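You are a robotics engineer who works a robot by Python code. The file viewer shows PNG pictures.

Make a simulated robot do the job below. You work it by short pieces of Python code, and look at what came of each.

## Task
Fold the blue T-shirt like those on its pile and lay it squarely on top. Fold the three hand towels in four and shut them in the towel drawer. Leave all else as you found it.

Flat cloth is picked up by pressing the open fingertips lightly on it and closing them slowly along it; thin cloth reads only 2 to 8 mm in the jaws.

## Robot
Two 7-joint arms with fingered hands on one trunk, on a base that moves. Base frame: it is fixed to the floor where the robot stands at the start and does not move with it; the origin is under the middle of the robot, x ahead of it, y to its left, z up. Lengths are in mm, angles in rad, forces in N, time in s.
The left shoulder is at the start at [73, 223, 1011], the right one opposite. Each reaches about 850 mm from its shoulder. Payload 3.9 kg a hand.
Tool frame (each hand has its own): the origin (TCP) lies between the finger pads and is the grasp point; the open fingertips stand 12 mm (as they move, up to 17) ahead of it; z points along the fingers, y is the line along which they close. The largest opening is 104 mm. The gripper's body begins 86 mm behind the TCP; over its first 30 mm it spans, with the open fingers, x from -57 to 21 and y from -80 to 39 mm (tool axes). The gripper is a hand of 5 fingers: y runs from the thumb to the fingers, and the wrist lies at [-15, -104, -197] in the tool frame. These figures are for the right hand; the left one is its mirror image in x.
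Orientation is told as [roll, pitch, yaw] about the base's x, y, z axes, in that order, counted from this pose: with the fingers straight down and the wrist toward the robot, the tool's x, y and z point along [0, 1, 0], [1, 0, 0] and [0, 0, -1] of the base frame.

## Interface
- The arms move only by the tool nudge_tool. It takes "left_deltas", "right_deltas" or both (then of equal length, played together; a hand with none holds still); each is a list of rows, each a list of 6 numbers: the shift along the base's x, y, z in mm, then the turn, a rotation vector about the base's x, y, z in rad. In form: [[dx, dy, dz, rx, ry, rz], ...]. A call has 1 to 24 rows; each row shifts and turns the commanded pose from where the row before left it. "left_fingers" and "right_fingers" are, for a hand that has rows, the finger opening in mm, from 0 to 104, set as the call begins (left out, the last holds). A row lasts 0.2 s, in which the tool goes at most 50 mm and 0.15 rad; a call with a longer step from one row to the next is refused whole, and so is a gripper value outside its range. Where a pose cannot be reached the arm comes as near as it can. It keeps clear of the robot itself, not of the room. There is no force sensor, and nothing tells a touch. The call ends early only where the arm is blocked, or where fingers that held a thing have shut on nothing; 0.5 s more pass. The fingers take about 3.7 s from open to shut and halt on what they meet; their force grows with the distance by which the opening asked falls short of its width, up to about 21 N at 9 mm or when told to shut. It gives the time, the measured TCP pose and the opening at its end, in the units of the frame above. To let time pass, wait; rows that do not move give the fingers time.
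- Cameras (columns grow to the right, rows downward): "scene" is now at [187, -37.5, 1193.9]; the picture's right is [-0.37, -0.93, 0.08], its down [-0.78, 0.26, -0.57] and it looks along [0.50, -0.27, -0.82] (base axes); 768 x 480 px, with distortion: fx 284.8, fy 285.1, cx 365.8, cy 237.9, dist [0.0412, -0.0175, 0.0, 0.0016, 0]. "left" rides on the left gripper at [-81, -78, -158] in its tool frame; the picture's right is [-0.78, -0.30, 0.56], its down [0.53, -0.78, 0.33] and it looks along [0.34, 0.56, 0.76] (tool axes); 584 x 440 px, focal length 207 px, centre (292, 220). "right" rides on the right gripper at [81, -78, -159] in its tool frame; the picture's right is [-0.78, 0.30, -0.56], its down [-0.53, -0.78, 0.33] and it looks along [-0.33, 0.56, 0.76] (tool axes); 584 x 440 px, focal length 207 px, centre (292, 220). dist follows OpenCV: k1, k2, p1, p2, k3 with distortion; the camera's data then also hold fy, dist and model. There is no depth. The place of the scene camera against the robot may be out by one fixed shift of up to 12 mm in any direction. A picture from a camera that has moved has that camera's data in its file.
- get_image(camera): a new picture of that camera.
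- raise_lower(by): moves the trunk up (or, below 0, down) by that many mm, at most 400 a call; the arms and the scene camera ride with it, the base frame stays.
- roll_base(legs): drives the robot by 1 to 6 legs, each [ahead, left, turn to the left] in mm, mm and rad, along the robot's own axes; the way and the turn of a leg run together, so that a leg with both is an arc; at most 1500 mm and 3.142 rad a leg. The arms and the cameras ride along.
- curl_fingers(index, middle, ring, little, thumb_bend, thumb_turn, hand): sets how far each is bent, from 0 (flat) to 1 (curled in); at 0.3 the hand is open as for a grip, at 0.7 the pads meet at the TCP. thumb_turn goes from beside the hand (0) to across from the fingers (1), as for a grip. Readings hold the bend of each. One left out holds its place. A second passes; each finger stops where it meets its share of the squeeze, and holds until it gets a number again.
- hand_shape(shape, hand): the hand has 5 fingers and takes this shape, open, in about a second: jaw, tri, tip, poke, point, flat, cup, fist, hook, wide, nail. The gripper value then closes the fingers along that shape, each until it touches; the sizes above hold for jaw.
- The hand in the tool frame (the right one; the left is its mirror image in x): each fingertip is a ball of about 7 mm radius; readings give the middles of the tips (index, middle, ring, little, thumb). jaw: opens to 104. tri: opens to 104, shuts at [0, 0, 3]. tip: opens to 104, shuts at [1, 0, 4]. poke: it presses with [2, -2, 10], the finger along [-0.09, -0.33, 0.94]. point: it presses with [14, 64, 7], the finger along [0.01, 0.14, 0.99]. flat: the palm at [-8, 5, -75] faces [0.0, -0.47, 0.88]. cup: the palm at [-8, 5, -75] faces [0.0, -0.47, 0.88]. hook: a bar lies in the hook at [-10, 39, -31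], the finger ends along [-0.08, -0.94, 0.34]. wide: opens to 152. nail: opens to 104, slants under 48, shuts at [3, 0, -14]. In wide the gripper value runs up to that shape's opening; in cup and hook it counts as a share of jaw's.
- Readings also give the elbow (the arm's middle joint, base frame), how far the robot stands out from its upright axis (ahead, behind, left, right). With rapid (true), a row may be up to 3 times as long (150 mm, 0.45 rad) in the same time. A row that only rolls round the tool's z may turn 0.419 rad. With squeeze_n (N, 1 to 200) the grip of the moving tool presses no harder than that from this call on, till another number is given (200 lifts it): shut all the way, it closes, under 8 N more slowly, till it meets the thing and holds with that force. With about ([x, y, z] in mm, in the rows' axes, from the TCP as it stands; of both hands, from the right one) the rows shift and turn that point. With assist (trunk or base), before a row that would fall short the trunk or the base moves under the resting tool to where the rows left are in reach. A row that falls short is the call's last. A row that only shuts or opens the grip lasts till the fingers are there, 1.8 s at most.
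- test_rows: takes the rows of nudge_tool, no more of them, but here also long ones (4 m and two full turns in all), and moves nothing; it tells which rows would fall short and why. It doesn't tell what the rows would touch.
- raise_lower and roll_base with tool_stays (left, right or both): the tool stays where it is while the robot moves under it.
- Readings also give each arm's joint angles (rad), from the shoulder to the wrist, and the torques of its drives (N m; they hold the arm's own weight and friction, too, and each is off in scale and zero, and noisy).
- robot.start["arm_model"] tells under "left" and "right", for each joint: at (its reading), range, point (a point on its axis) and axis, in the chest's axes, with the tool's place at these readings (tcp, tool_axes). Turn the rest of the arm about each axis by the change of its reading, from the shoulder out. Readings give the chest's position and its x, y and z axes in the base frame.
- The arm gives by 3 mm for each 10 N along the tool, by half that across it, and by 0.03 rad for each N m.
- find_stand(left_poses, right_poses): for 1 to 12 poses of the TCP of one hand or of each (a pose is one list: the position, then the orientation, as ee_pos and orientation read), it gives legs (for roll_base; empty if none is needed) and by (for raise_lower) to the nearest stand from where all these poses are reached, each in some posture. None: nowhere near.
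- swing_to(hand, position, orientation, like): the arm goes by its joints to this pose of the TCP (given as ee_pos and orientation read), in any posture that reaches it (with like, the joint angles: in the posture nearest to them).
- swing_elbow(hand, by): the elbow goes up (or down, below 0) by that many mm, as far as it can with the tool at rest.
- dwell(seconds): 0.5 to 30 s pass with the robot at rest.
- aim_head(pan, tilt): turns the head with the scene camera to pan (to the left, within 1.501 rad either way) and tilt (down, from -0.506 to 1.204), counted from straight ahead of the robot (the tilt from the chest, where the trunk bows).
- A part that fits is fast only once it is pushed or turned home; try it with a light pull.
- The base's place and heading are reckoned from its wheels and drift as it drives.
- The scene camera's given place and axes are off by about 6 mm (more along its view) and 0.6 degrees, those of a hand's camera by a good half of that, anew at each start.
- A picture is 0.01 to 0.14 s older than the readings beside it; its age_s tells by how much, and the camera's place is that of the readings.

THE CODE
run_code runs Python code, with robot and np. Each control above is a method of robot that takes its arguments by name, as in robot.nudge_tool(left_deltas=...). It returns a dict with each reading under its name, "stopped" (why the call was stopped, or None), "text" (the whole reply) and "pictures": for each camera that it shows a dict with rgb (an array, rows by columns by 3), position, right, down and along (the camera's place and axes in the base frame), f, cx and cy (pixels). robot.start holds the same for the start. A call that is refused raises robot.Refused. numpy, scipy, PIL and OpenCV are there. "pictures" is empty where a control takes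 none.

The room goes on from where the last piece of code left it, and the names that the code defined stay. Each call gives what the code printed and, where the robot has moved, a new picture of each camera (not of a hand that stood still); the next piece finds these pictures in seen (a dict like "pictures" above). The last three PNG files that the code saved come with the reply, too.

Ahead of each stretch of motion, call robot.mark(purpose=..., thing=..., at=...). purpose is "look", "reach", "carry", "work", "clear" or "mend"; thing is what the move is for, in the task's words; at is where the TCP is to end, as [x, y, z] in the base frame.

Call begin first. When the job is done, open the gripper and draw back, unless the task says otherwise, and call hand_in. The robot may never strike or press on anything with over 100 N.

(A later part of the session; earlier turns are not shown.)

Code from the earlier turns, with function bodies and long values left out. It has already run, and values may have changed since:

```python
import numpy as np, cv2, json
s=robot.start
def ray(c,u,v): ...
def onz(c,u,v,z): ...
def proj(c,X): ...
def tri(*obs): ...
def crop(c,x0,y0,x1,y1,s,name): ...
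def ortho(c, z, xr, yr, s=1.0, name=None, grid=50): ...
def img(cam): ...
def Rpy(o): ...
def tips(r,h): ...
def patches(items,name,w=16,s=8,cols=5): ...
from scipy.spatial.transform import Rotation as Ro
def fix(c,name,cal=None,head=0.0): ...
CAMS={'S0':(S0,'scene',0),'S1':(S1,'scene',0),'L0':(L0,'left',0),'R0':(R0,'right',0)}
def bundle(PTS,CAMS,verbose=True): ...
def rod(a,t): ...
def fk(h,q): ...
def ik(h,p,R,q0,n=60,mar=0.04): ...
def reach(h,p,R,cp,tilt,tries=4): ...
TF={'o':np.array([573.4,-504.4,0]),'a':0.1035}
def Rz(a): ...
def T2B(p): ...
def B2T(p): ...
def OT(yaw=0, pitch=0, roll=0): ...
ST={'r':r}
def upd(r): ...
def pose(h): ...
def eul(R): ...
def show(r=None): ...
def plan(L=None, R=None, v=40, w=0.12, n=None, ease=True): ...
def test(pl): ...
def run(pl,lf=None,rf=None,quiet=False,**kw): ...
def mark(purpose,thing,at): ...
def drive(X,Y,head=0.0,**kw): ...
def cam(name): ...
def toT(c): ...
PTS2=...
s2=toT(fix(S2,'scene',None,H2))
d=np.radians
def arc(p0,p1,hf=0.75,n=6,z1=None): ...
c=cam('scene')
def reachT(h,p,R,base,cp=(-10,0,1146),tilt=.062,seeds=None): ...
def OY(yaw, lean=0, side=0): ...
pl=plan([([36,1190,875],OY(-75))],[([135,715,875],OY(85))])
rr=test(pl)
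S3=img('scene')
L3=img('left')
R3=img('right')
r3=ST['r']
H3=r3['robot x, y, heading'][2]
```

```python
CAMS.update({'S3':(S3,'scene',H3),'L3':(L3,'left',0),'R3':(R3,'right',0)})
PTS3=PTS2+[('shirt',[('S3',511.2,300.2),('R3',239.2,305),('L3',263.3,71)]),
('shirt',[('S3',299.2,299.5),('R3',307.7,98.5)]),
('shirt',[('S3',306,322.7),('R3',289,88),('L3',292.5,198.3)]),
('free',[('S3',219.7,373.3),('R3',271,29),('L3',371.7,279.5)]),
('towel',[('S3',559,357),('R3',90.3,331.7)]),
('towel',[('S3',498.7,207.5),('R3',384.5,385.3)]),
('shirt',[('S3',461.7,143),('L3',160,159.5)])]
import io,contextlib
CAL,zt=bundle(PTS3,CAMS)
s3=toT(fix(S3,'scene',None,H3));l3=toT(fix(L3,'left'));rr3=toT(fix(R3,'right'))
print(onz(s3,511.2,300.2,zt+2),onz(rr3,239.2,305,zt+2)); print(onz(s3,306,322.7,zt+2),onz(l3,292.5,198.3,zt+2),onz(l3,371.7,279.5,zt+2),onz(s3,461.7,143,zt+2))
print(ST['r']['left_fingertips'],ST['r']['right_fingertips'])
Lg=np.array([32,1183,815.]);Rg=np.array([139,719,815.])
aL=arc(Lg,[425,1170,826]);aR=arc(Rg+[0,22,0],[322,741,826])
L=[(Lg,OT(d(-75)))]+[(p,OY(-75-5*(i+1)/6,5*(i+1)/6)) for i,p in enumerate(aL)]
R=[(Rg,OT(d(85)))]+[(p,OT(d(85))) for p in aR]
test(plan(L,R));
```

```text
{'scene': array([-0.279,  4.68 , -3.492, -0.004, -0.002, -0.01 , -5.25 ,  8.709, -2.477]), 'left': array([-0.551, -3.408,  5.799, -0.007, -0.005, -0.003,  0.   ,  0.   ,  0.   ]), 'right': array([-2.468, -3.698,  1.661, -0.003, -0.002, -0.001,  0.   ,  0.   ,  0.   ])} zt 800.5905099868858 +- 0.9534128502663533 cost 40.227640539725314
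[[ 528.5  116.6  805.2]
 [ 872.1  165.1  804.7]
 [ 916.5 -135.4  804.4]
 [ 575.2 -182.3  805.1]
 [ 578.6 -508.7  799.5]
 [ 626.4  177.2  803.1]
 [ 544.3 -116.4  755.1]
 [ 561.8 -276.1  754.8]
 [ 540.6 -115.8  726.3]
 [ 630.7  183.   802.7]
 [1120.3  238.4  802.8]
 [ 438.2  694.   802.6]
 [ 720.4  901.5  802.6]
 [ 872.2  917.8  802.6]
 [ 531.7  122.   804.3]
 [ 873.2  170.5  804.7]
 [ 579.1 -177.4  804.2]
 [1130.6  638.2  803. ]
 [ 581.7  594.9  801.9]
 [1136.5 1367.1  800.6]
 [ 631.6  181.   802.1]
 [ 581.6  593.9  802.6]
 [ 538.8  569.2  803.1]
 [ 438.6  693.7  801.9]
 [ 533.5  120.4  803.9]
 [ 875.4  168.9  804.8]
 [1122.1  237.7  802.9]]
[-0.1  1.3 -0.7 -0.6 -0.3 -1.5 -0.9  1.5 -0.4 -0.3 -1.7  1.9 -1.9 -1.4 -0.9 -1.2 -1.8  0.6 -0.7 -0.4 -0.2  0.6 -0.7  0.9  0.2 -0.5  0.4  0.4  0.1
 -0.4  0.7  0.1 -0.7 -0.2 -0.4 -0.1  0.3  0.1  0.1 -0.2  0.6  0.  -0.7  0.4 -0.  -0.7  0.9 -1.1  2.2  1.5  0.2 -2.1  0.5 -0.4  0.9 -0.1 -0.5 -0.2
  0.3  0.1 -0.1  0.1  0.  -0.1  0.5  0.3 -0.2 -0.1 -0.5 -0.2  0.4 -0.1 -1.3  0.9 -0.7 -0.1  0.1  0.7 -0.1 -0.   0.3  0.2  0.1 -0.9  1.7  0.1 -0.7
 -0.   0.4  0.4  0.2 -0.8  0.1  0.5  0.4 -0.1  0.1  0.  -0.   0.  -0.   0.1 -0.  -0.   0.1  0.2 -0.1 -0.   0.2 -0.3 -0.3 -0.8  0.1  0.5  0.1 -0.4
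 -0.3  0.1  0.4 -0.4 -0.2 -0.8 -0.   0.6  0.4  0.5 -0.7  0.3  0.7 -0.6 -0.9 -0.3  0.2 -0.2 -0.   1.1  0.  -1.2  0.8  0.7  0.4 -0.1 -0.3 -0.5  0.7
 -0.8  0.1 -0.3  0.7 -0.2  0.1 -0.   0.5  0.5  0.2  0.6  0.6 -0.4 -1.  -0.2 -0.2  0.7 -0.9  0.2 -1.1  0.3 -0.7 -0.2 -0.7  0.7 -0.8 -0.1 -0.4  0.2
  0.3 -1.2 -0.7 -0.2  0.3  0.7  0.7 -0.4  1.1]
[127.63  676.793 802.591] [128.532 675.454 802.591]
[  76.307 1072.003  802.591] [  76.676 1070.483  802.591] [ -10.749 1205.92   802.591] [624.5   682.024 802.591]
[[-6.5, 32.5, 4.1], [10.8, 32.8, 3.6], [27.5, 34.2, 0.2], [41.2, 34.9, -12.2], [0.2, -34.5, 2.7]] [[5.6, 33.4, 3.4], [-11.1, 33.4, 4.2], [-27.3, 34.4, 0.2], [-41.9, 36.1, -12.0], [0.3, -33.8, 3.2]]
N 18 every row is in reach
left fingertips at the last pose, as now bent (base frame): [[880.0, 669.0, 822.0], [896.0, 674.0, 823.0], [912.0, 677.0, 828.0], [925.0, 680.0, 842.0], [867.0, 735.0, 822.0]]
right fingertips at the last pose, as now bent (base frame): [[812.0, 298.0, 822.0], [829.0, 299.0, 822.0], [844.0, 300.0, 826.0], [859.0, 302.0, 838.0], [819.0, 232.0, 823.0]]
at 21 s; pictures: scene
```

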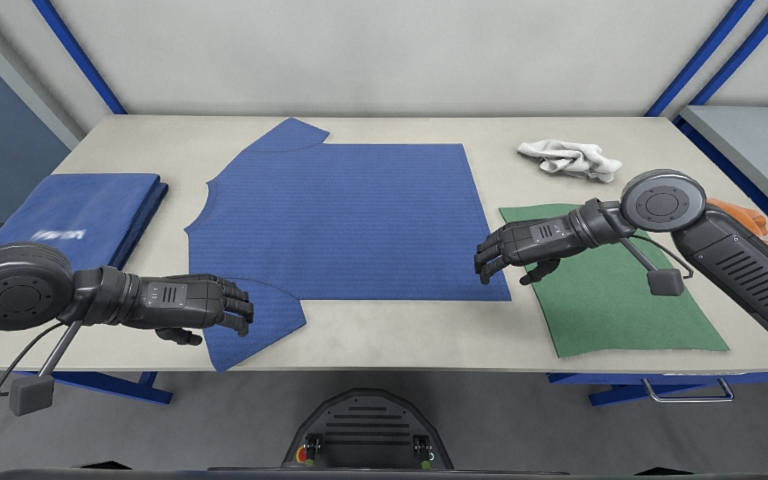

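```python
ZT=800.
Lg=np.array([34,1183,811.5]);Rg=np.array([143,720,811.5])
pl=plan([(Lg+[0,1,14],OY(-75)),(Lg,OY(-75))],[(Rg+[0,0,14],OY(88)),(Rg,OY(88))],v=14)
r=run(pl)
for h in('left','right'): print(r[h+'_fingertips'],r[h+'_bend'],B2T(tips(r,h)).round(1))
```

```text
t 22.5 stopped None
left [  34.1 1182.1  813.4] [ 0.01 -0.   -1.31] w 51.8 q [-0.019, 1.548, -0.508, 2.412, 1.478, -0.628, -0.623] el [-159. 1501. 1126.] tq [1.97, 10.82, 3.37, 1.97, 0.25, 0.13, -0.29]
right [143.1 720.4 813.1] [-0.   -0.    1.54] w 52.2 q [0.412, 1.051, -0.52, 2.009, 1.595, -1.271, -0.949] el [-98. 449. 989.] tq [7.34, 7.24, 4.7, 2.91, 0.39, 0.17, 0.08]
base [-204.  951.    0.] 0.006 chest [-215.  951. 1146.] tilt 0.061 [-261.0, 130.0]
[[-6.5, 32.5, 4.1], [10.5, 32.2, 4.2], [27.5, 34.2, 0.2], [41.2, 34.9, -12.2], [0.2, -34.5, 2.7]] [0.5, 0.51, 0.5, 0.5, 0.5, 1.0] [[  36.3 1149.   809.4]
 [  52.6 1153.7  809.4]
 [  69.5 1156.2  813.5]
 [  82.9 1159.1  826. ]
 [  25.4 1215.5  810.5]]
[[5.6, 33.4, 3.4], [-11.2, 32.8, 2.5], [-27.3, 34.4, 0.2], [-41.9, 36.1, -12.0], [0.3, -33.8, 3.2]] [0.5, 0.5, 0.5, 0.5, 0.5, 1.0] [[138.6 753.9 809.8]
 [155.4 752.8 810.7]
 [171.5 753.8 813. ]
 [186.1 755.  825.3]
 [141.7 686.6 809.8]]
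at 23 s; pictures: scene, right, left
```

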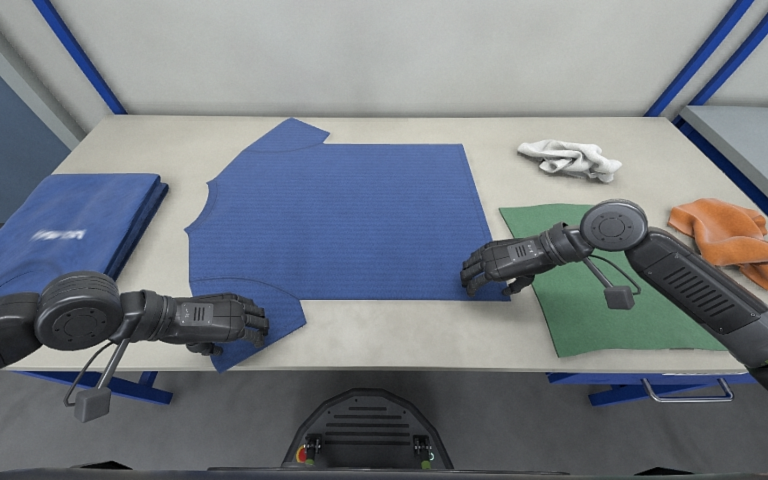

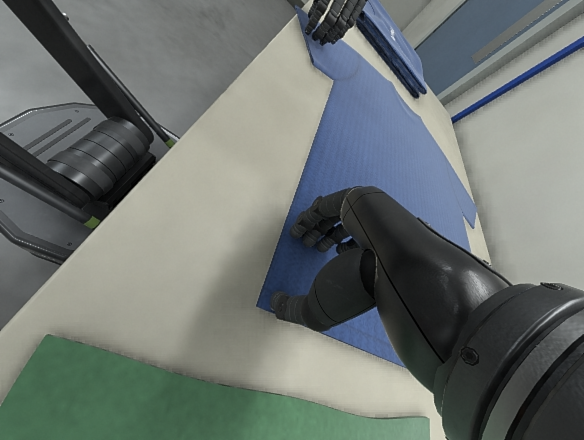

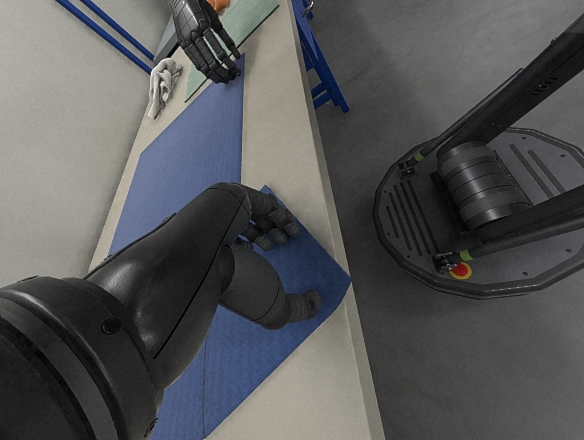

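```python
def rel(Lr=None,Rr=None):
    out={}
    for h,rows in(('left',Lr),('right',Rr)):
        if rows is None: continue
        rows=np.array([list(a)+[0]*(6-len(a)) for a in rows],float)
        out[h]=np.hstack([rows[:,:3]@Rz(TF['a']).T,rows[:,3:]@Rz(TF['a']).T])
    return out
mark("work","blue T-shirt, pinch the near side",[143,740,812])
Lr=[[0.3,-1.5,-0.7]]+[[0.3,-1.5,0]]*8+[[0,0,0]]*2
Rr=[[0,2.3,-0.7]]+[[0,2.3,0]]*8+[[0,0,0]]*2
r=run(rel(Lr,Rr),lf=0,rf=0)
for h in('left','right'): print(r[h+'_fingertips'],r[h+'_bend'])
```

```text
t 25.3 stopped None
left [  37.8 1167.4  814.5] [ 0.01 -0.   -1.31] w 0.0 q [0.019, 1.45, -0.497, 2.426, 1.396, -0.731, -0.545] el [-160. 1498. 1095.] tq [1.75, 10.4, 3.06, 1.27, -0.25, -0.68, -0.19]
right [143.8 740.7 812.8] [-0.   -0.    1.54] w 0.0 q [0.443, 1.002, -0.553, 2.03, 1.545, -1.279, -0.888] el [-88. 458. 979.] tq [7.03, 7.34, 5.02, 2.49, 0.36, 0.29, -0.07]
base [-204.  951.    0.] 0.006 chest [-215.  950. 1146.] tilt 0.061 [-261.0, 130.0]
[[-6.9, 5.2, 4.9], [11.3, 4.8, 5.2], [28.2, -0.2, -0.2], [43.1, 1.3, -11.6], [-1.0, -12.7, 4.0]] [0.7, 0.7, 0.72, 0.72, 0.7, 1.0]
[[6.0, -0.8, 2.3], [-10.7, 1.4, 2.8], [-28.2, -0.6, 0.4], [-42.5, 1.0, -12.5], [-0.3, -8.5, 2.0]] [0.71, 0.71, 0.72, 0.72, 0.68, 1.0]
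at 26 s; pictures: scene, right, left
```

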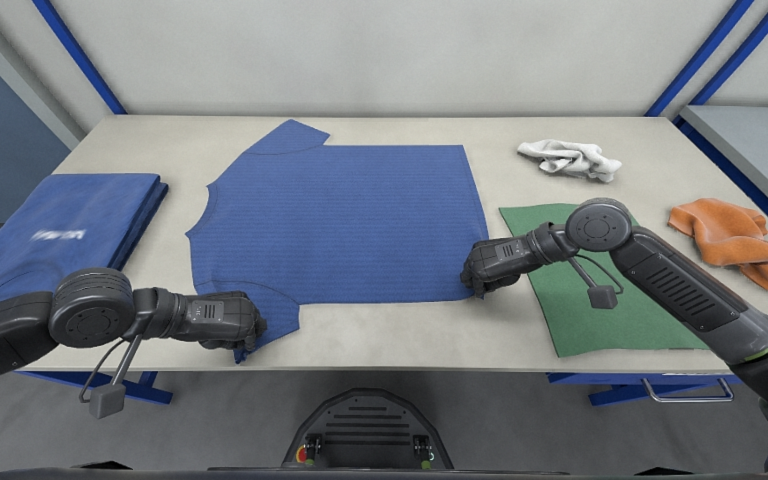

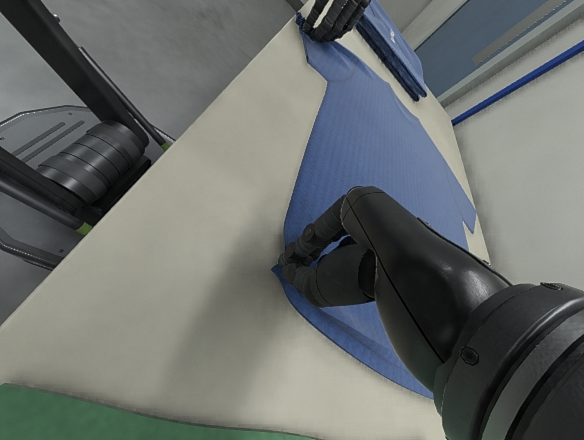

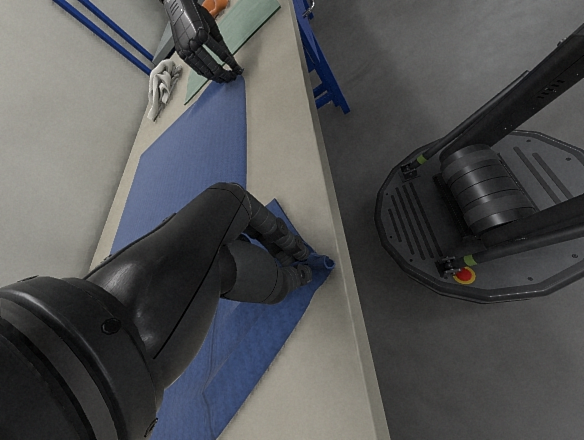

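```python
c=cam('right');crop(c,240,200,420,400,5,'a.png')
c=cam('left');crop(c,240,190,360,330,6,'b.png')
c=cam('scene');crop(c,420,220,540,320,8,'c.png')
```

```text
at 27 s; pictures: a.png, b.png, c.png
```

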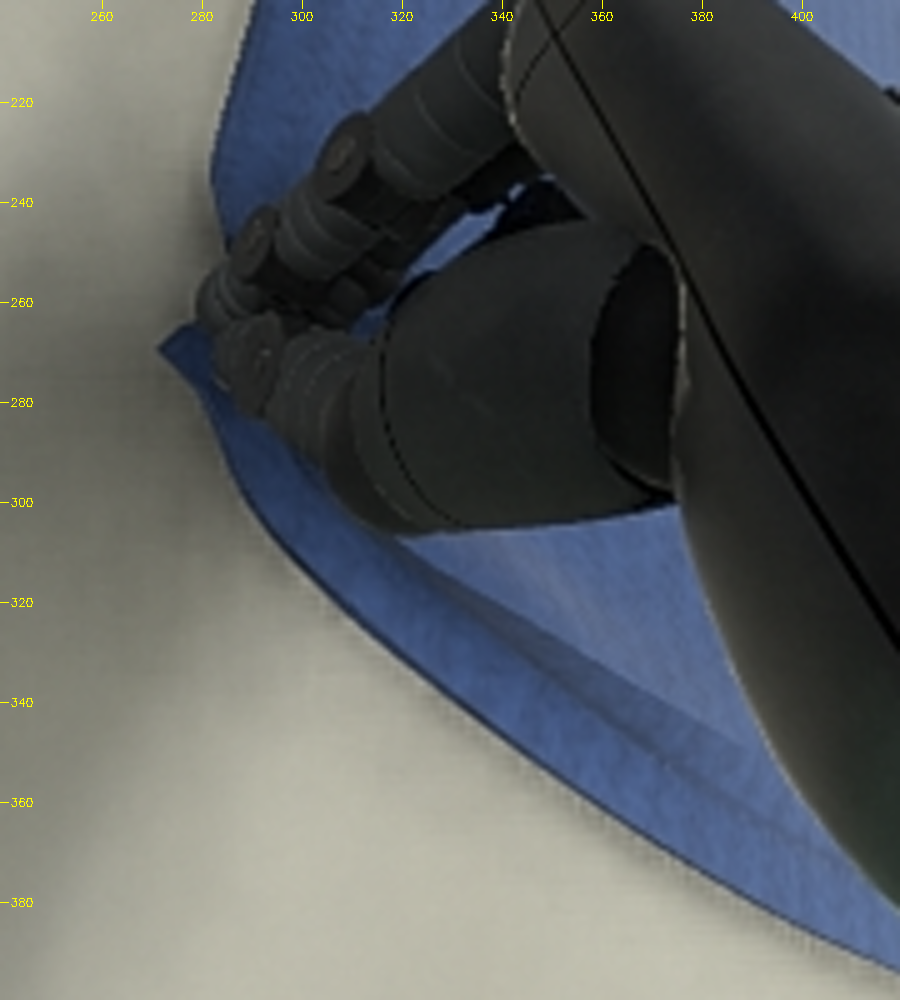

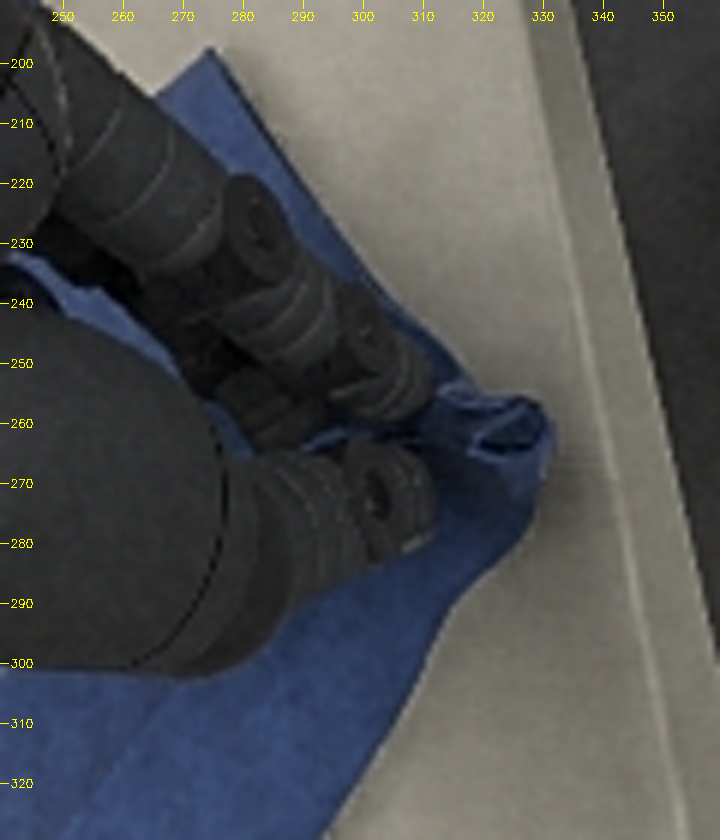

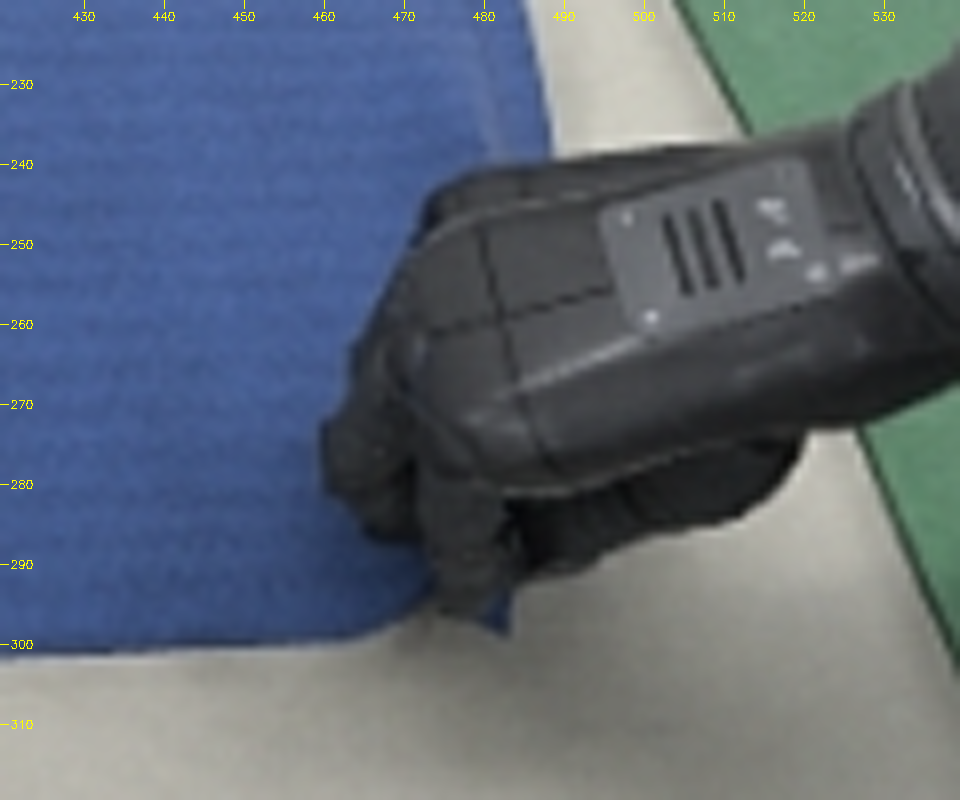

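```python
pL=pose('left')[0];pR=pose('right')[0]
aL=arc(pL,[424,1167,824],hf=.72,n=8);aR=arc(pR,[320,741,822],hf=.8,n=8)
yl=[OY(-75-8*(i+1)/8,5*(i+1)/8) for i in range(8)]
mark("work","blue T-shirt, fold the near side over",aR[-1])
r=run(plan(list(zip(aL[:3],yl[:3])),aR[:3],v=25))
for h in('left','right'): print(r[h+'_fingertips'],r[h+'_bend'])
```

```text
t 29.5 stopped None
left [ 156.9 1168.7  941.9] [ 0.03  0.   -1.36] w 0.0 q [0.695, 1.079, -0.45, 2.157, 1.67, -1.408, -0.532] el [ -65. 1459. 1024.] tq [6.17, 8.04, 6.77, 1.21, 0.41, 0.55, -0.23]
right [199.4 741.  879.6] [ 0.   -0.    1.54] w 0.0 q [0.71, 0.902, -0.559, 1.897, 1.614, -1.477, -0.834] el [-31. 477. 986.] tq [11.96, 4.9, 6.23, 2.69, 0.68, 0.41, 0.07]
base [-204.  951.    0.] 0.006 chest [-213.  951. 1146.] tilt 0.063 [-261.0, 130.0]
[[-6.8, 4.4, 5.4], [12.9, 4.7, 4.3], [28.2, -0.2, -0.2], [43.1, 1.3, -11.6], [-0.4, -10.0, 3.4]] [0.68, 0.71, 0.72, 0.72, 0.7, 1.0]
[[6.2, 1.0, 2.7], [-10.7, 1.5, 3.5], [-28.2, -0.6, 0.4], [-42.5, 1.0, -12.5], [-1.0, -4.9, 1.6]] [0.71, 0.71, 0.72, 0.72, 0.7, 1.0]
at 30 s; pictures: scene, right, left
```

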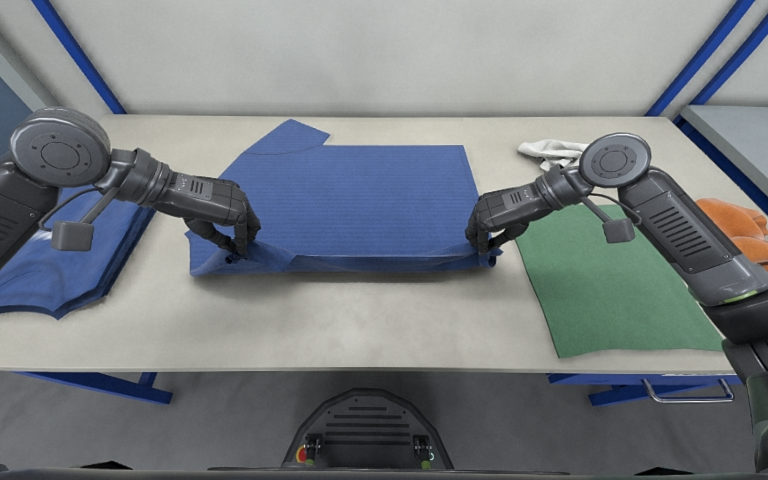

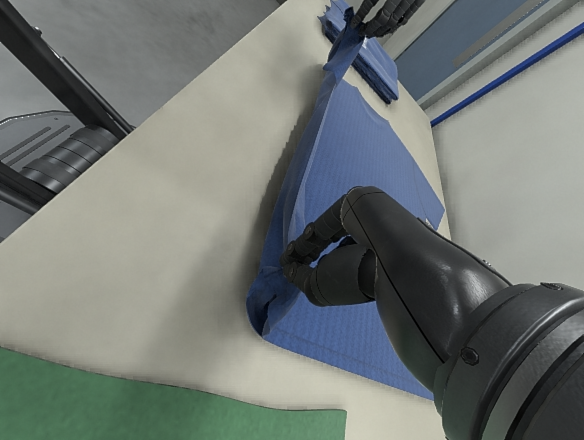

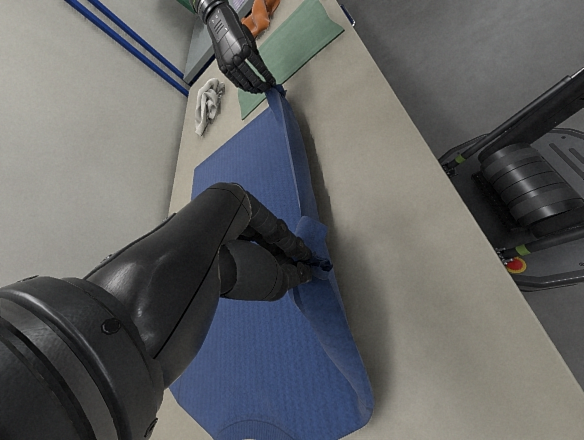

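```python
r=run(plan(list(zip(aL[3:],yl[3:])),aR[3:],v=30))
for h in('left','right'): print(r[h+'_fingertips'],r[h+'_bend'])
c=cam('scene');ortho(c,ZT+3,(50,780),(600,1500),1.3,'a.png',50);
```

```text
t 32.7 stopped None
left [ 424.8 1166.5  824.4] [ 0.08 -0.01 -1.45] w 0.0 q [1.164, 0.394, -0.705, 0.717, 1.419, -1.417, -1.408] el [ 106. 1288. 1019.] tq [12.57, 3.12, 3.95, 3.87, 0.57, 0.06, -0.27]
right [319.8 740.3 821.9] [ 0.   -0.    1.54] w 0.0 q [0.911, 0.621, -0.675, 1.299, 1.497, -1.499, -1.152] el [ 42. 548. 976.] tq [15.28, 3.79, 5.64, 3.88, 0.63, 0.29, -0.02]
base [-204.  951.    0.] 0.006 chest [-212.  951. 1146.] tilt 0.064 [-261.0, 130.0]
[[-6.8, 4.4, 5.4], [12.9, 4.7, 4.3], [28.2, -0.2, -0.2], [43.1, 1.3, -11.6], [-0.4, -10.0, 3.4]] [0.68, 0.71, 0.72, 0.72, 0.7, 1.0]
[[6.2, 1.0, 2.7], [-10.7, 1.5, 3.5], [-28.2, -0.6, 0.4], [-42.5, 1.0, -12.5], [-1.0, -4.9, 1.6]] [0.71, 0.71, 0.72, 0.72, 0.7, 1.0]
at 33 s; pictures: scene, right, left, a.png
```

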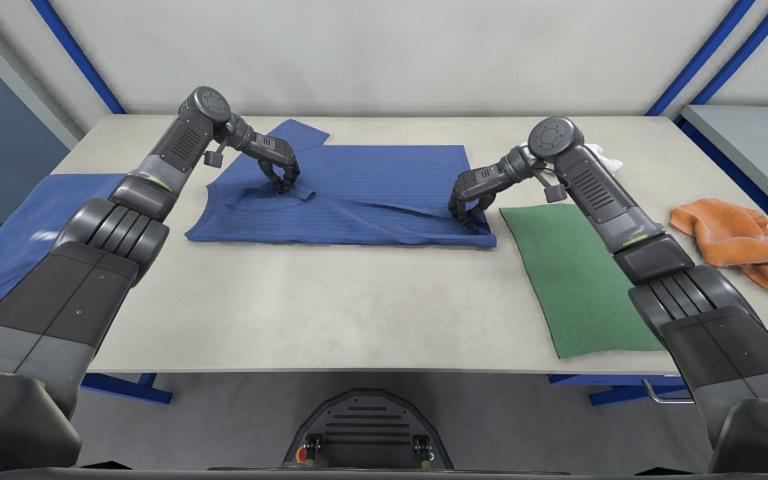

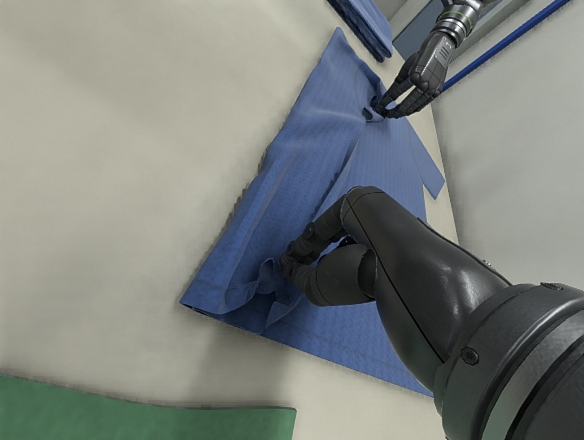

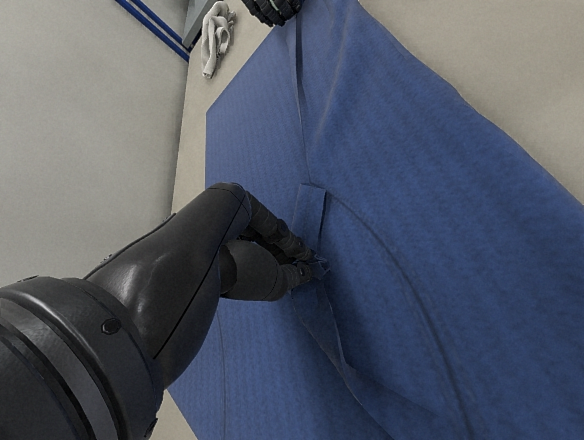

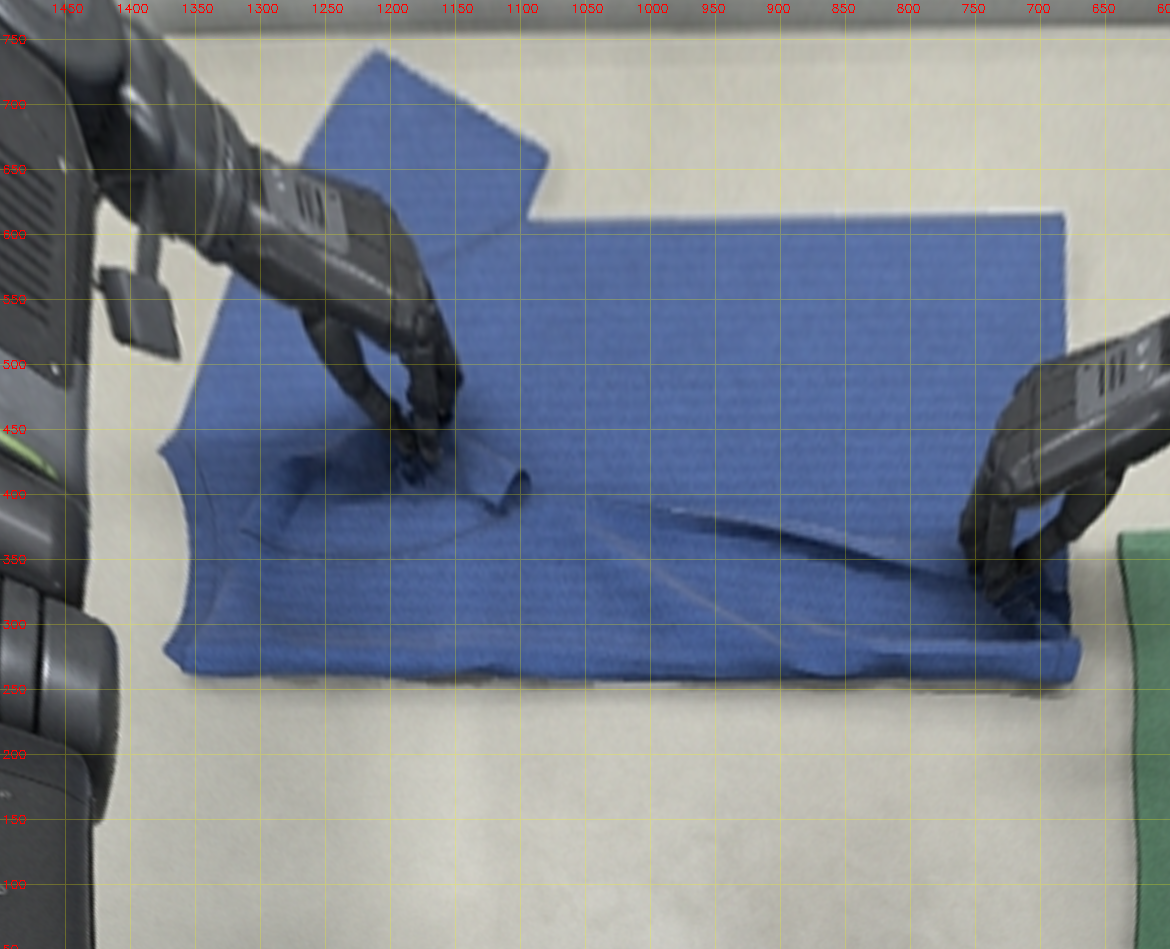

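```python
for z in (825,830,835): print(z,onz(s3,50,175,z).round(),onz(s3,158,174.5,z).round(),onz(s2,115,150.5,z).round(),onz(s2,211,151,z).round(),onz(s2,38.5,241.5,z).round(),onz(s2,134.5,257,z).round(),onz(s2,61.5,259,z).round())
mark("mend","blue T-shirt, move the near crease out",[290,738,824])
r=run(plan([([340,1167,885],OY(-82,0)),([215,1168,925],OY(-80,0))],[([275,740,852],OY(88,0)),([205,738,858],OY(88,0))],v=30))
c=cam('scene');ortho(c,ZT+3,(50,780),(600,1500),1.3,'a.png',50);
```

```text
825 [ 439. 1760.  825.] [ 447. 1493.  825.] [ 447. 1760.  825.] [ 453. 1492.  825.] [ 124. 1751.  825.] [  87. 1526.  825.] [  80. 1672.  825.]
830 [ 434. 1752.  830.] [ 442. 1488.  830.] [ 440. 1753.  830.] [ 447. 1488.  830.] [ 120. 1744.  830.] [  84. 1521.  830.] [  77. 1666.  830.]
835 [ 429. 1744.  835.] [ 436. 1483.  835.] [ 433. 1746.  835.] [ 440. 1483.  835.] [ 117. 1737.  835.] [  81. 1516.  835.] [  74. 1660.  835.]
t 35.1 stopped None
left [ 214.6 1168.3  924.4] [ 0.  -0.  -1.4] w 0.0 q [0.801, 0.911, -0.529, 1.904, 1.616, -1.503, -0.668] el [ -22. 1427. 1002.] tq [7.94, 7.51, 6.99, 2.49, 0.7, 0.51, -0.15]
right [205.1 738.3 858.1] [ 0.   -0.    1.54] w 0.0 q [0.674, 0.883, -0.56, 1.854, 1.583, -1.457, -0.885] el [-35. 482. 978.] tq [11.99, 5.01, 6.48, 3.21, 0.74, 0.36, -0.01]
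base [-204.  951.    0.] 0.006 chest [-213.  951. 1147.] tilt 0.062 [-261.0, 130.0]
at 36 s; pictures: scene, right, left, a.png
```

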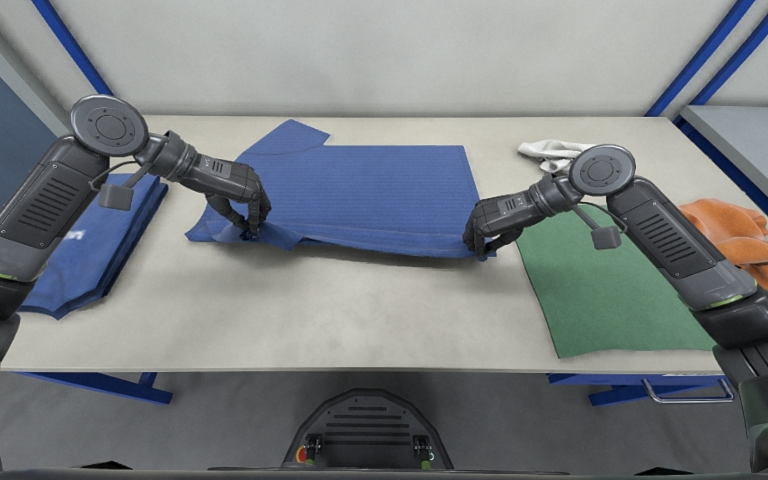

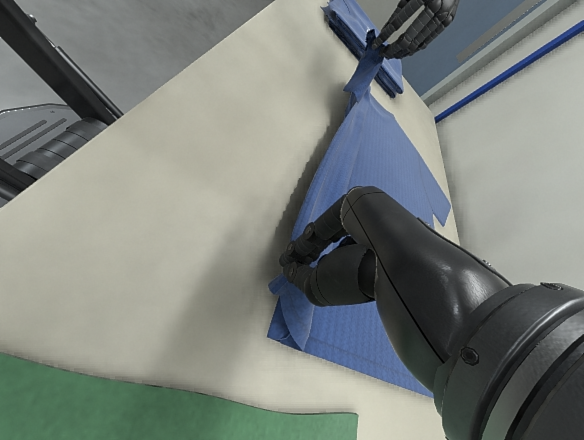

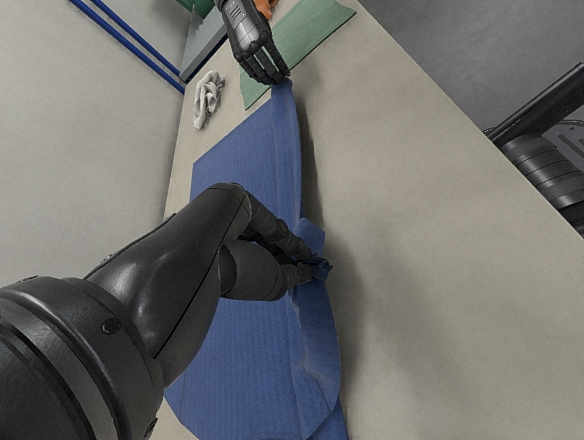

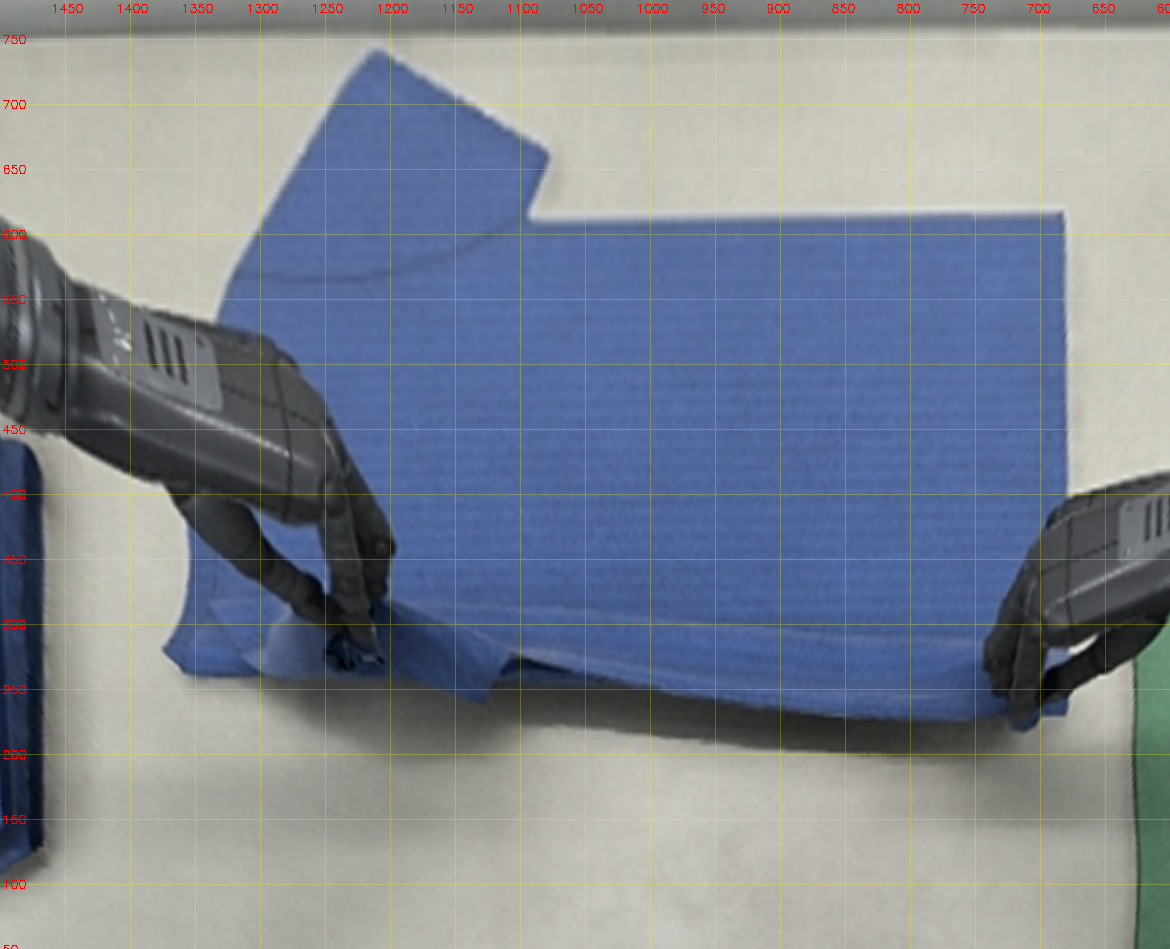

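```python
L=[([95,1170,966],OY(-78,0)),([215,1168,962],OY(-80,-4)),([305,1167,915],OY(-82,-8)),([356,1167,830],OY(-82,-12))]
R=[([170,738,884],OY(88,0)),([228,738,874],OY(88,-8)),([264,738,856],OY(88,-16)),([285,738,830],OY(88,-24))]
pl=plan(L,R,v=30); rr=test(pl)
if 'every row' in rr['text']:
    r=run(pl)
    c=cam('scene');ortho(c,ZT+3,(50,780),(600,1500),1.3,'a.png',50);
```

```text
N 18 every row is in reach
left fingertips at the last pose, as now bent (base frame): [[801.0, 687.0, 826.0], [820.0, 692.0, 823.0], [834.0, 700.0, 824.0], [851.0, 702.0, 833.0], [804.0, 703.0, 826.0]]
right fingertips at the last pose, as now bent (base frame): [[773.0, 260.0, 829.0], [787.0, 262.0, 822.0], [804.0, 261.0, 818.0], [823.0, 263.0, 824.0], [780.0, 254.0, 828.0]]
t 40.6 stopped None
left [ 356.4 1167.1  829.6] [-0.21  0.03 -1.43] w 0.0 q [1.131, 0.456, -0.749, 0.841, 1.503, -1.625, -1.152] el [  95. 1307. 1012.] tq [12.35, 3.09, 5.01, 3.16, 0.83, -0.16, -0.25]
right [284.5 738.2 829.6] [0.41 0.02 1.54] w 0.0 q [1.031, 0.522, -0.742, 1.014, 1.609, -1.794, -1.033] el [ 76. 577. 992.] tq [18.21, 1.76, 4.68, 3.98, 0.8, -0.11, -0.07]
base [-204.  951.    0.] 0.006 chest [-211.  951. 1146.] tilt 0.065 [-261.0, 130.0]
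at 41 s; pictures: scene, right, left, a.png
```

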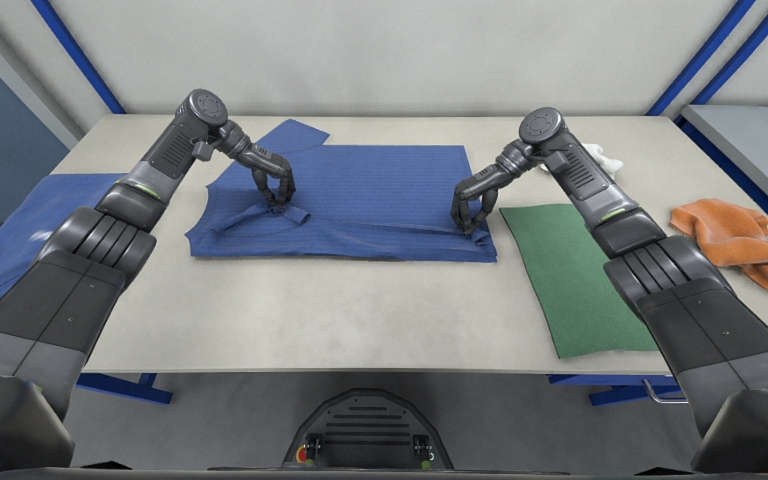

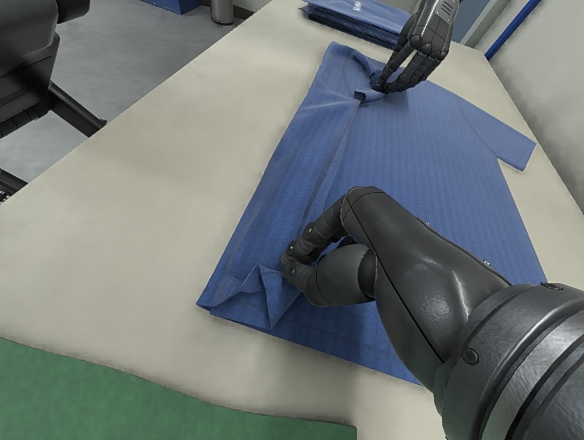

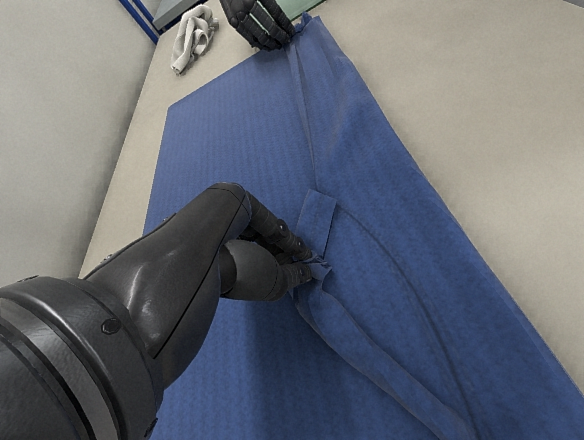

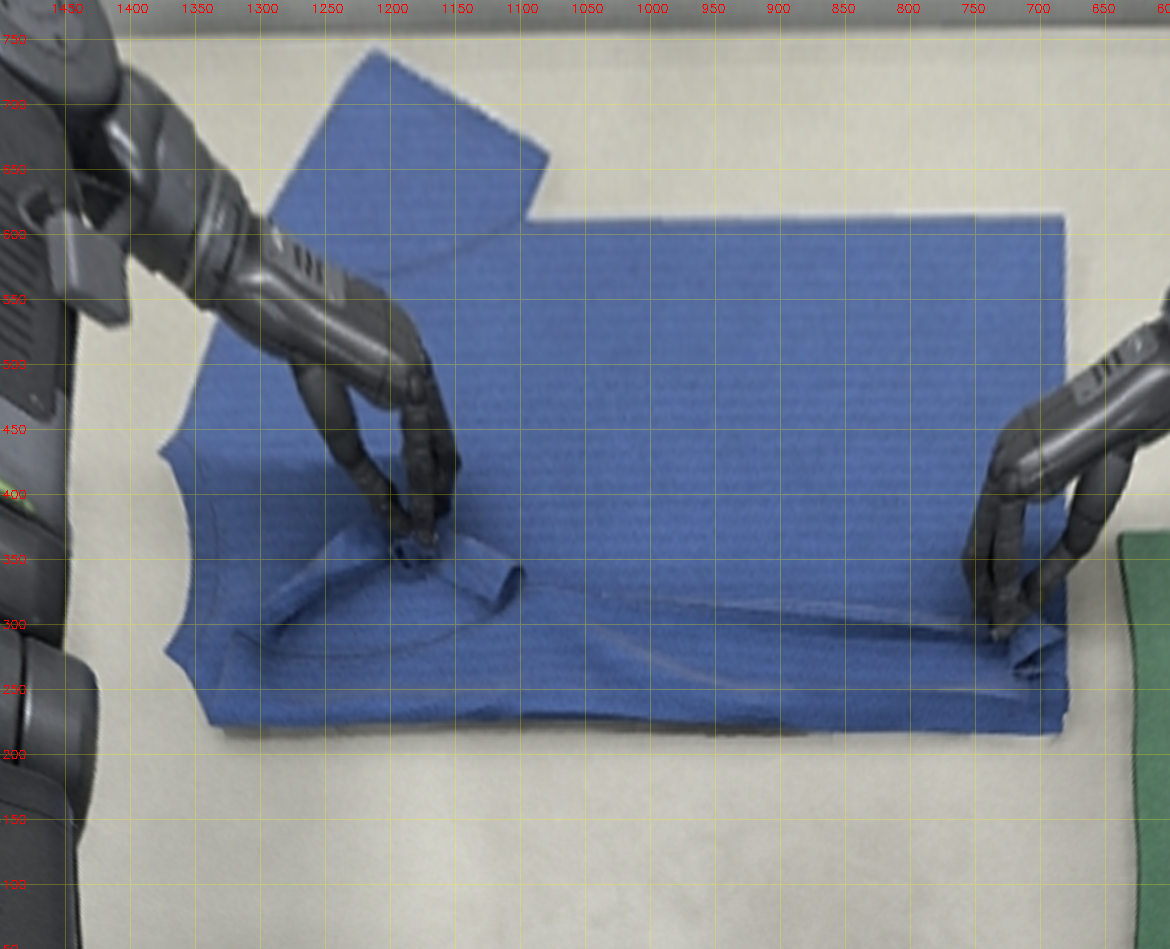

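```python
mark("work","blue T-shirt, lay the near side down",[314,736,830])
r=run(plan([([358,1168,829],OY(-82,-12))],[([314,734,830],OY(88,-26))],v=10),quiet=True)
mark("clear","blue T-shirt",[345,720,880])
r=run(plan([([364,1172,829],OY(-82,-12)),([372,1176,833],OY(-82,-12)),([385,1182,880],OY(-75,0))],[([320,728,830],OY(88,-26)),([330,720,834],OY(88,-24)),([350,712,880],OY(80,-5))],v=12,n=12),lf=52,rf=52)
c=cam('scene');ortho(c,ZT+3,(50,780),(600,1500),1.3,'a.png',50);
```

```text
t 45.0 stopped None
left [ 385.4 1182.2  879.8] [ 0.    0.   -1.31] w 52.0 q [1.11, 0.564, -0.682, 1.084, 1.452, -1.492, -1.03] el [  78. 1339. 1016.] tq [11.95, 3.66, 5.88, 3.52, 0.88, 0.23, -0.15]
right [350.4 712.8 880.2] [0.09 0.01 1.39] w 51.1 q [1.098, 0.62, -0.712, 1.136, 1.548, -1.587, -1.033] el [  71.  549. 1017.] tq [17.98, 2.1, 5.38, 3.94, 0.77, 0.25, -0.05]
base [-204.  951.    0.] 0.006 chest [-211.  951. 1146.] tilt 0.065 [-261.0, 130.0]
at 45 s; pictures: scene, right, left, a.png
```

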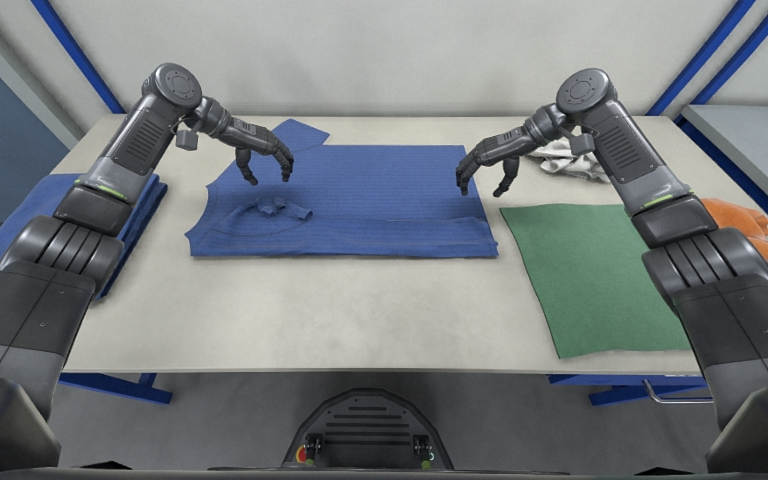

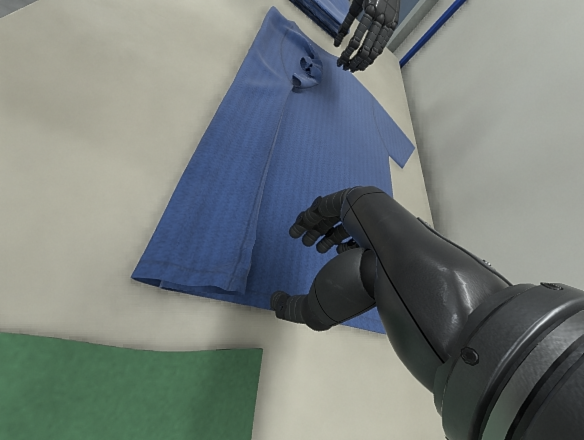

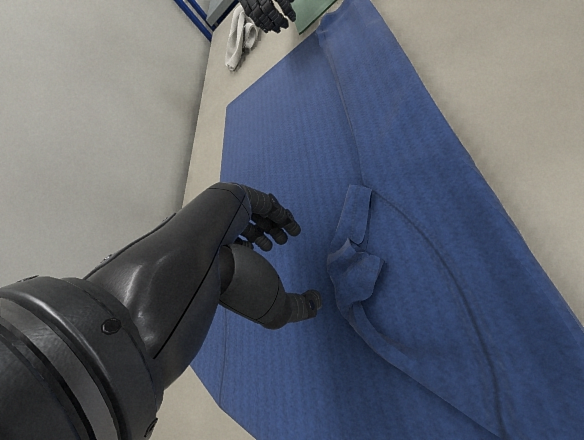

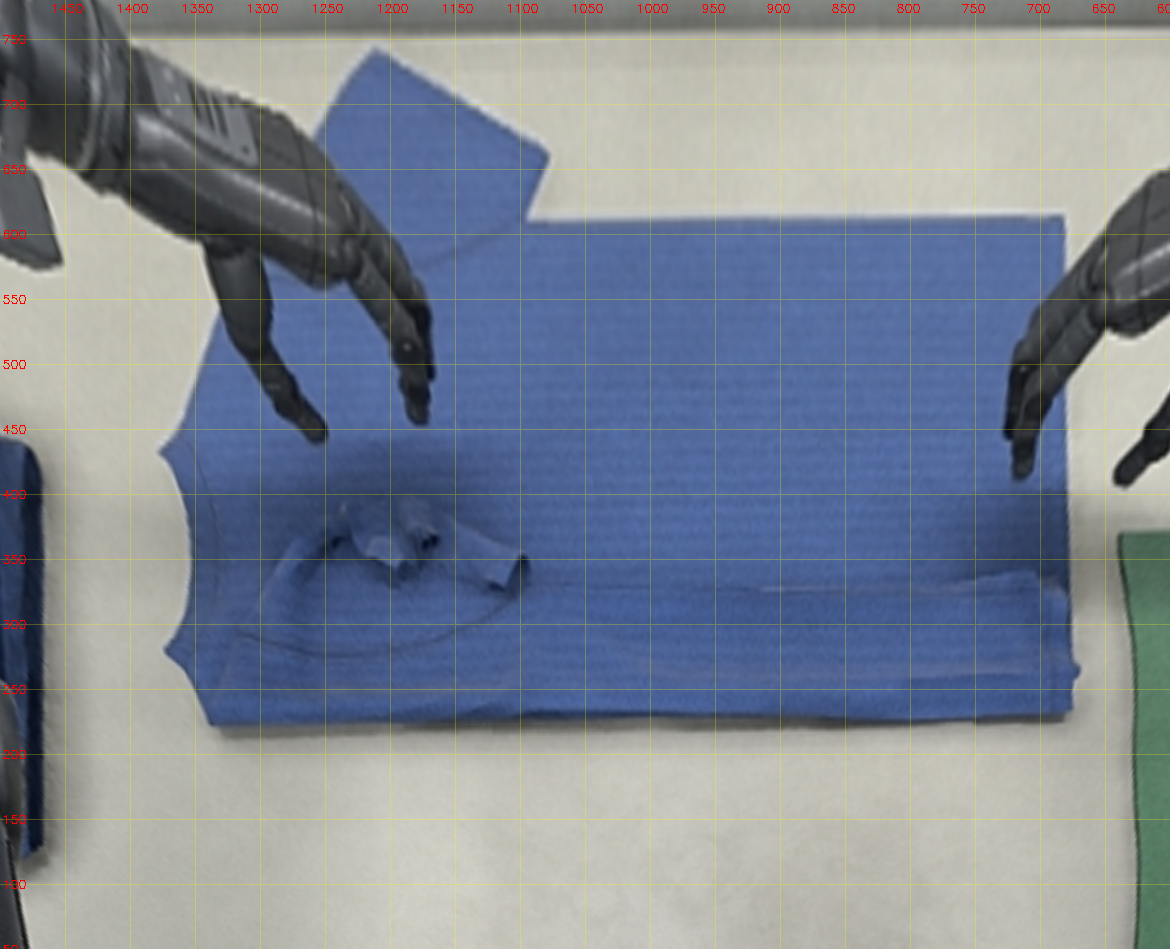

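```python
LOW=dict(cp=(36,0,1019),tilt=.225)
for h,p,R_ in [('left',[685,1185,813],OY(-50,25)),('left',[680,1180,813],OY(-60,30)),('left',[670,1175,813],OY(-70,30)),('left',[340,1175,828],OY(-95,40)),('left',[335,1175,818],OY(-75,0)),('right',[603,725,813],OY(88,20)),('right',[603,725,813],OY(88,12)),('right',[420,741,824],OY(88,42))]:
    q=reachT(h,p,R_,(-135,955),**LOW); print(h,p,None if q is None else q.round(2))
mark("reach","blue T-shirt, far side",[603,725,813])
r=upd(robot.raise_lower(by=-120,tool_stays='both')); show()
if not r['stopped']: drive(-138,955,tool_stays='left')
```

```text
left [685, 1185, 813] [ 1.53  0.28 -0.57  0.48  1.25 -0.92 -1.18]
left [680, 1180, 813] [ 1.5   0.3  -0.55  0.53  1.31 -0.96 -1.39]
left [670, 1175, 813] [ 1.55  0.28 -0.57  0.45  1.35 -1.07 -1.57]
left [340, 1175, 828] [ 0.7   1.12 -0.35  2.25  1.42 -1.09 -1.08]
left [335, 1175, 818] [ 1.26  1.07 -0.88  1.91  1.75 -1.3  -0.58]
right [603, 725, 813] [ 1.58  0.35 -0.69  0.53  1.41 -1.42 -1.64]
right [603, 725, 813] None
right [420, 741, 824] [ 1.4   1.19 -1.2   2.01  1.49 -0.67 -1.03]
t 47.5 stopped None
left [ 385.5 1182.2  881.2] [ 0.    0.   -1.31] w 52.0 q [1.401, 0.663, -0.62, 1.353, 1.548, -1.695, -0.75] el [ 121. 1367.  927.] tq [10.95, 2.32, 6.02, 2.35, 0.62, 0.52, -0.19]
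right [350.5 712.6 881.3] [0.09 0.01 1.4 ] w 51.1 q [1.382, 0.705, -0.609, 1.391, 1.651, -1.792, -0.747] el [114. 525. 925.] tq [15.69, 1.59, 5.35, 2.56, 0.65, 0.56, -0.03]
base [-204.  951.    0.] 0.006 chest [-165.  951. 1020.] tilt 0.225 [-141.0, 250.0]
t 49.6 stopped None
left [ 384.4 1182.   880.4] [-0.   -0.   -1.31] w 52.0 q [1.262, 0.799, -0.541, 1.676, 1.625, -1.681, -0.588] el [ 150. 1404.  908.] tq [10.89, 3.73, 6.18, 1.67, 0.46, 0.42, -0.2]
right [414.5 713.5 880.5] [0.09 0.01 1.39] w 51.1 q [1.381, 0.705, -0.611, 1.391, 1.649, -1.791, -0.749] el [178. 528. 924.] tq [16.61, 2.08, 5.34, 2.73, 0.54, 0.5, -0.05]
base [-142.  950.    0.] 0.002 chest [-100.  954. 1020.] tilt 0.224 [-142.0, 250.0]
at 50 s; pictures: scene, right
```

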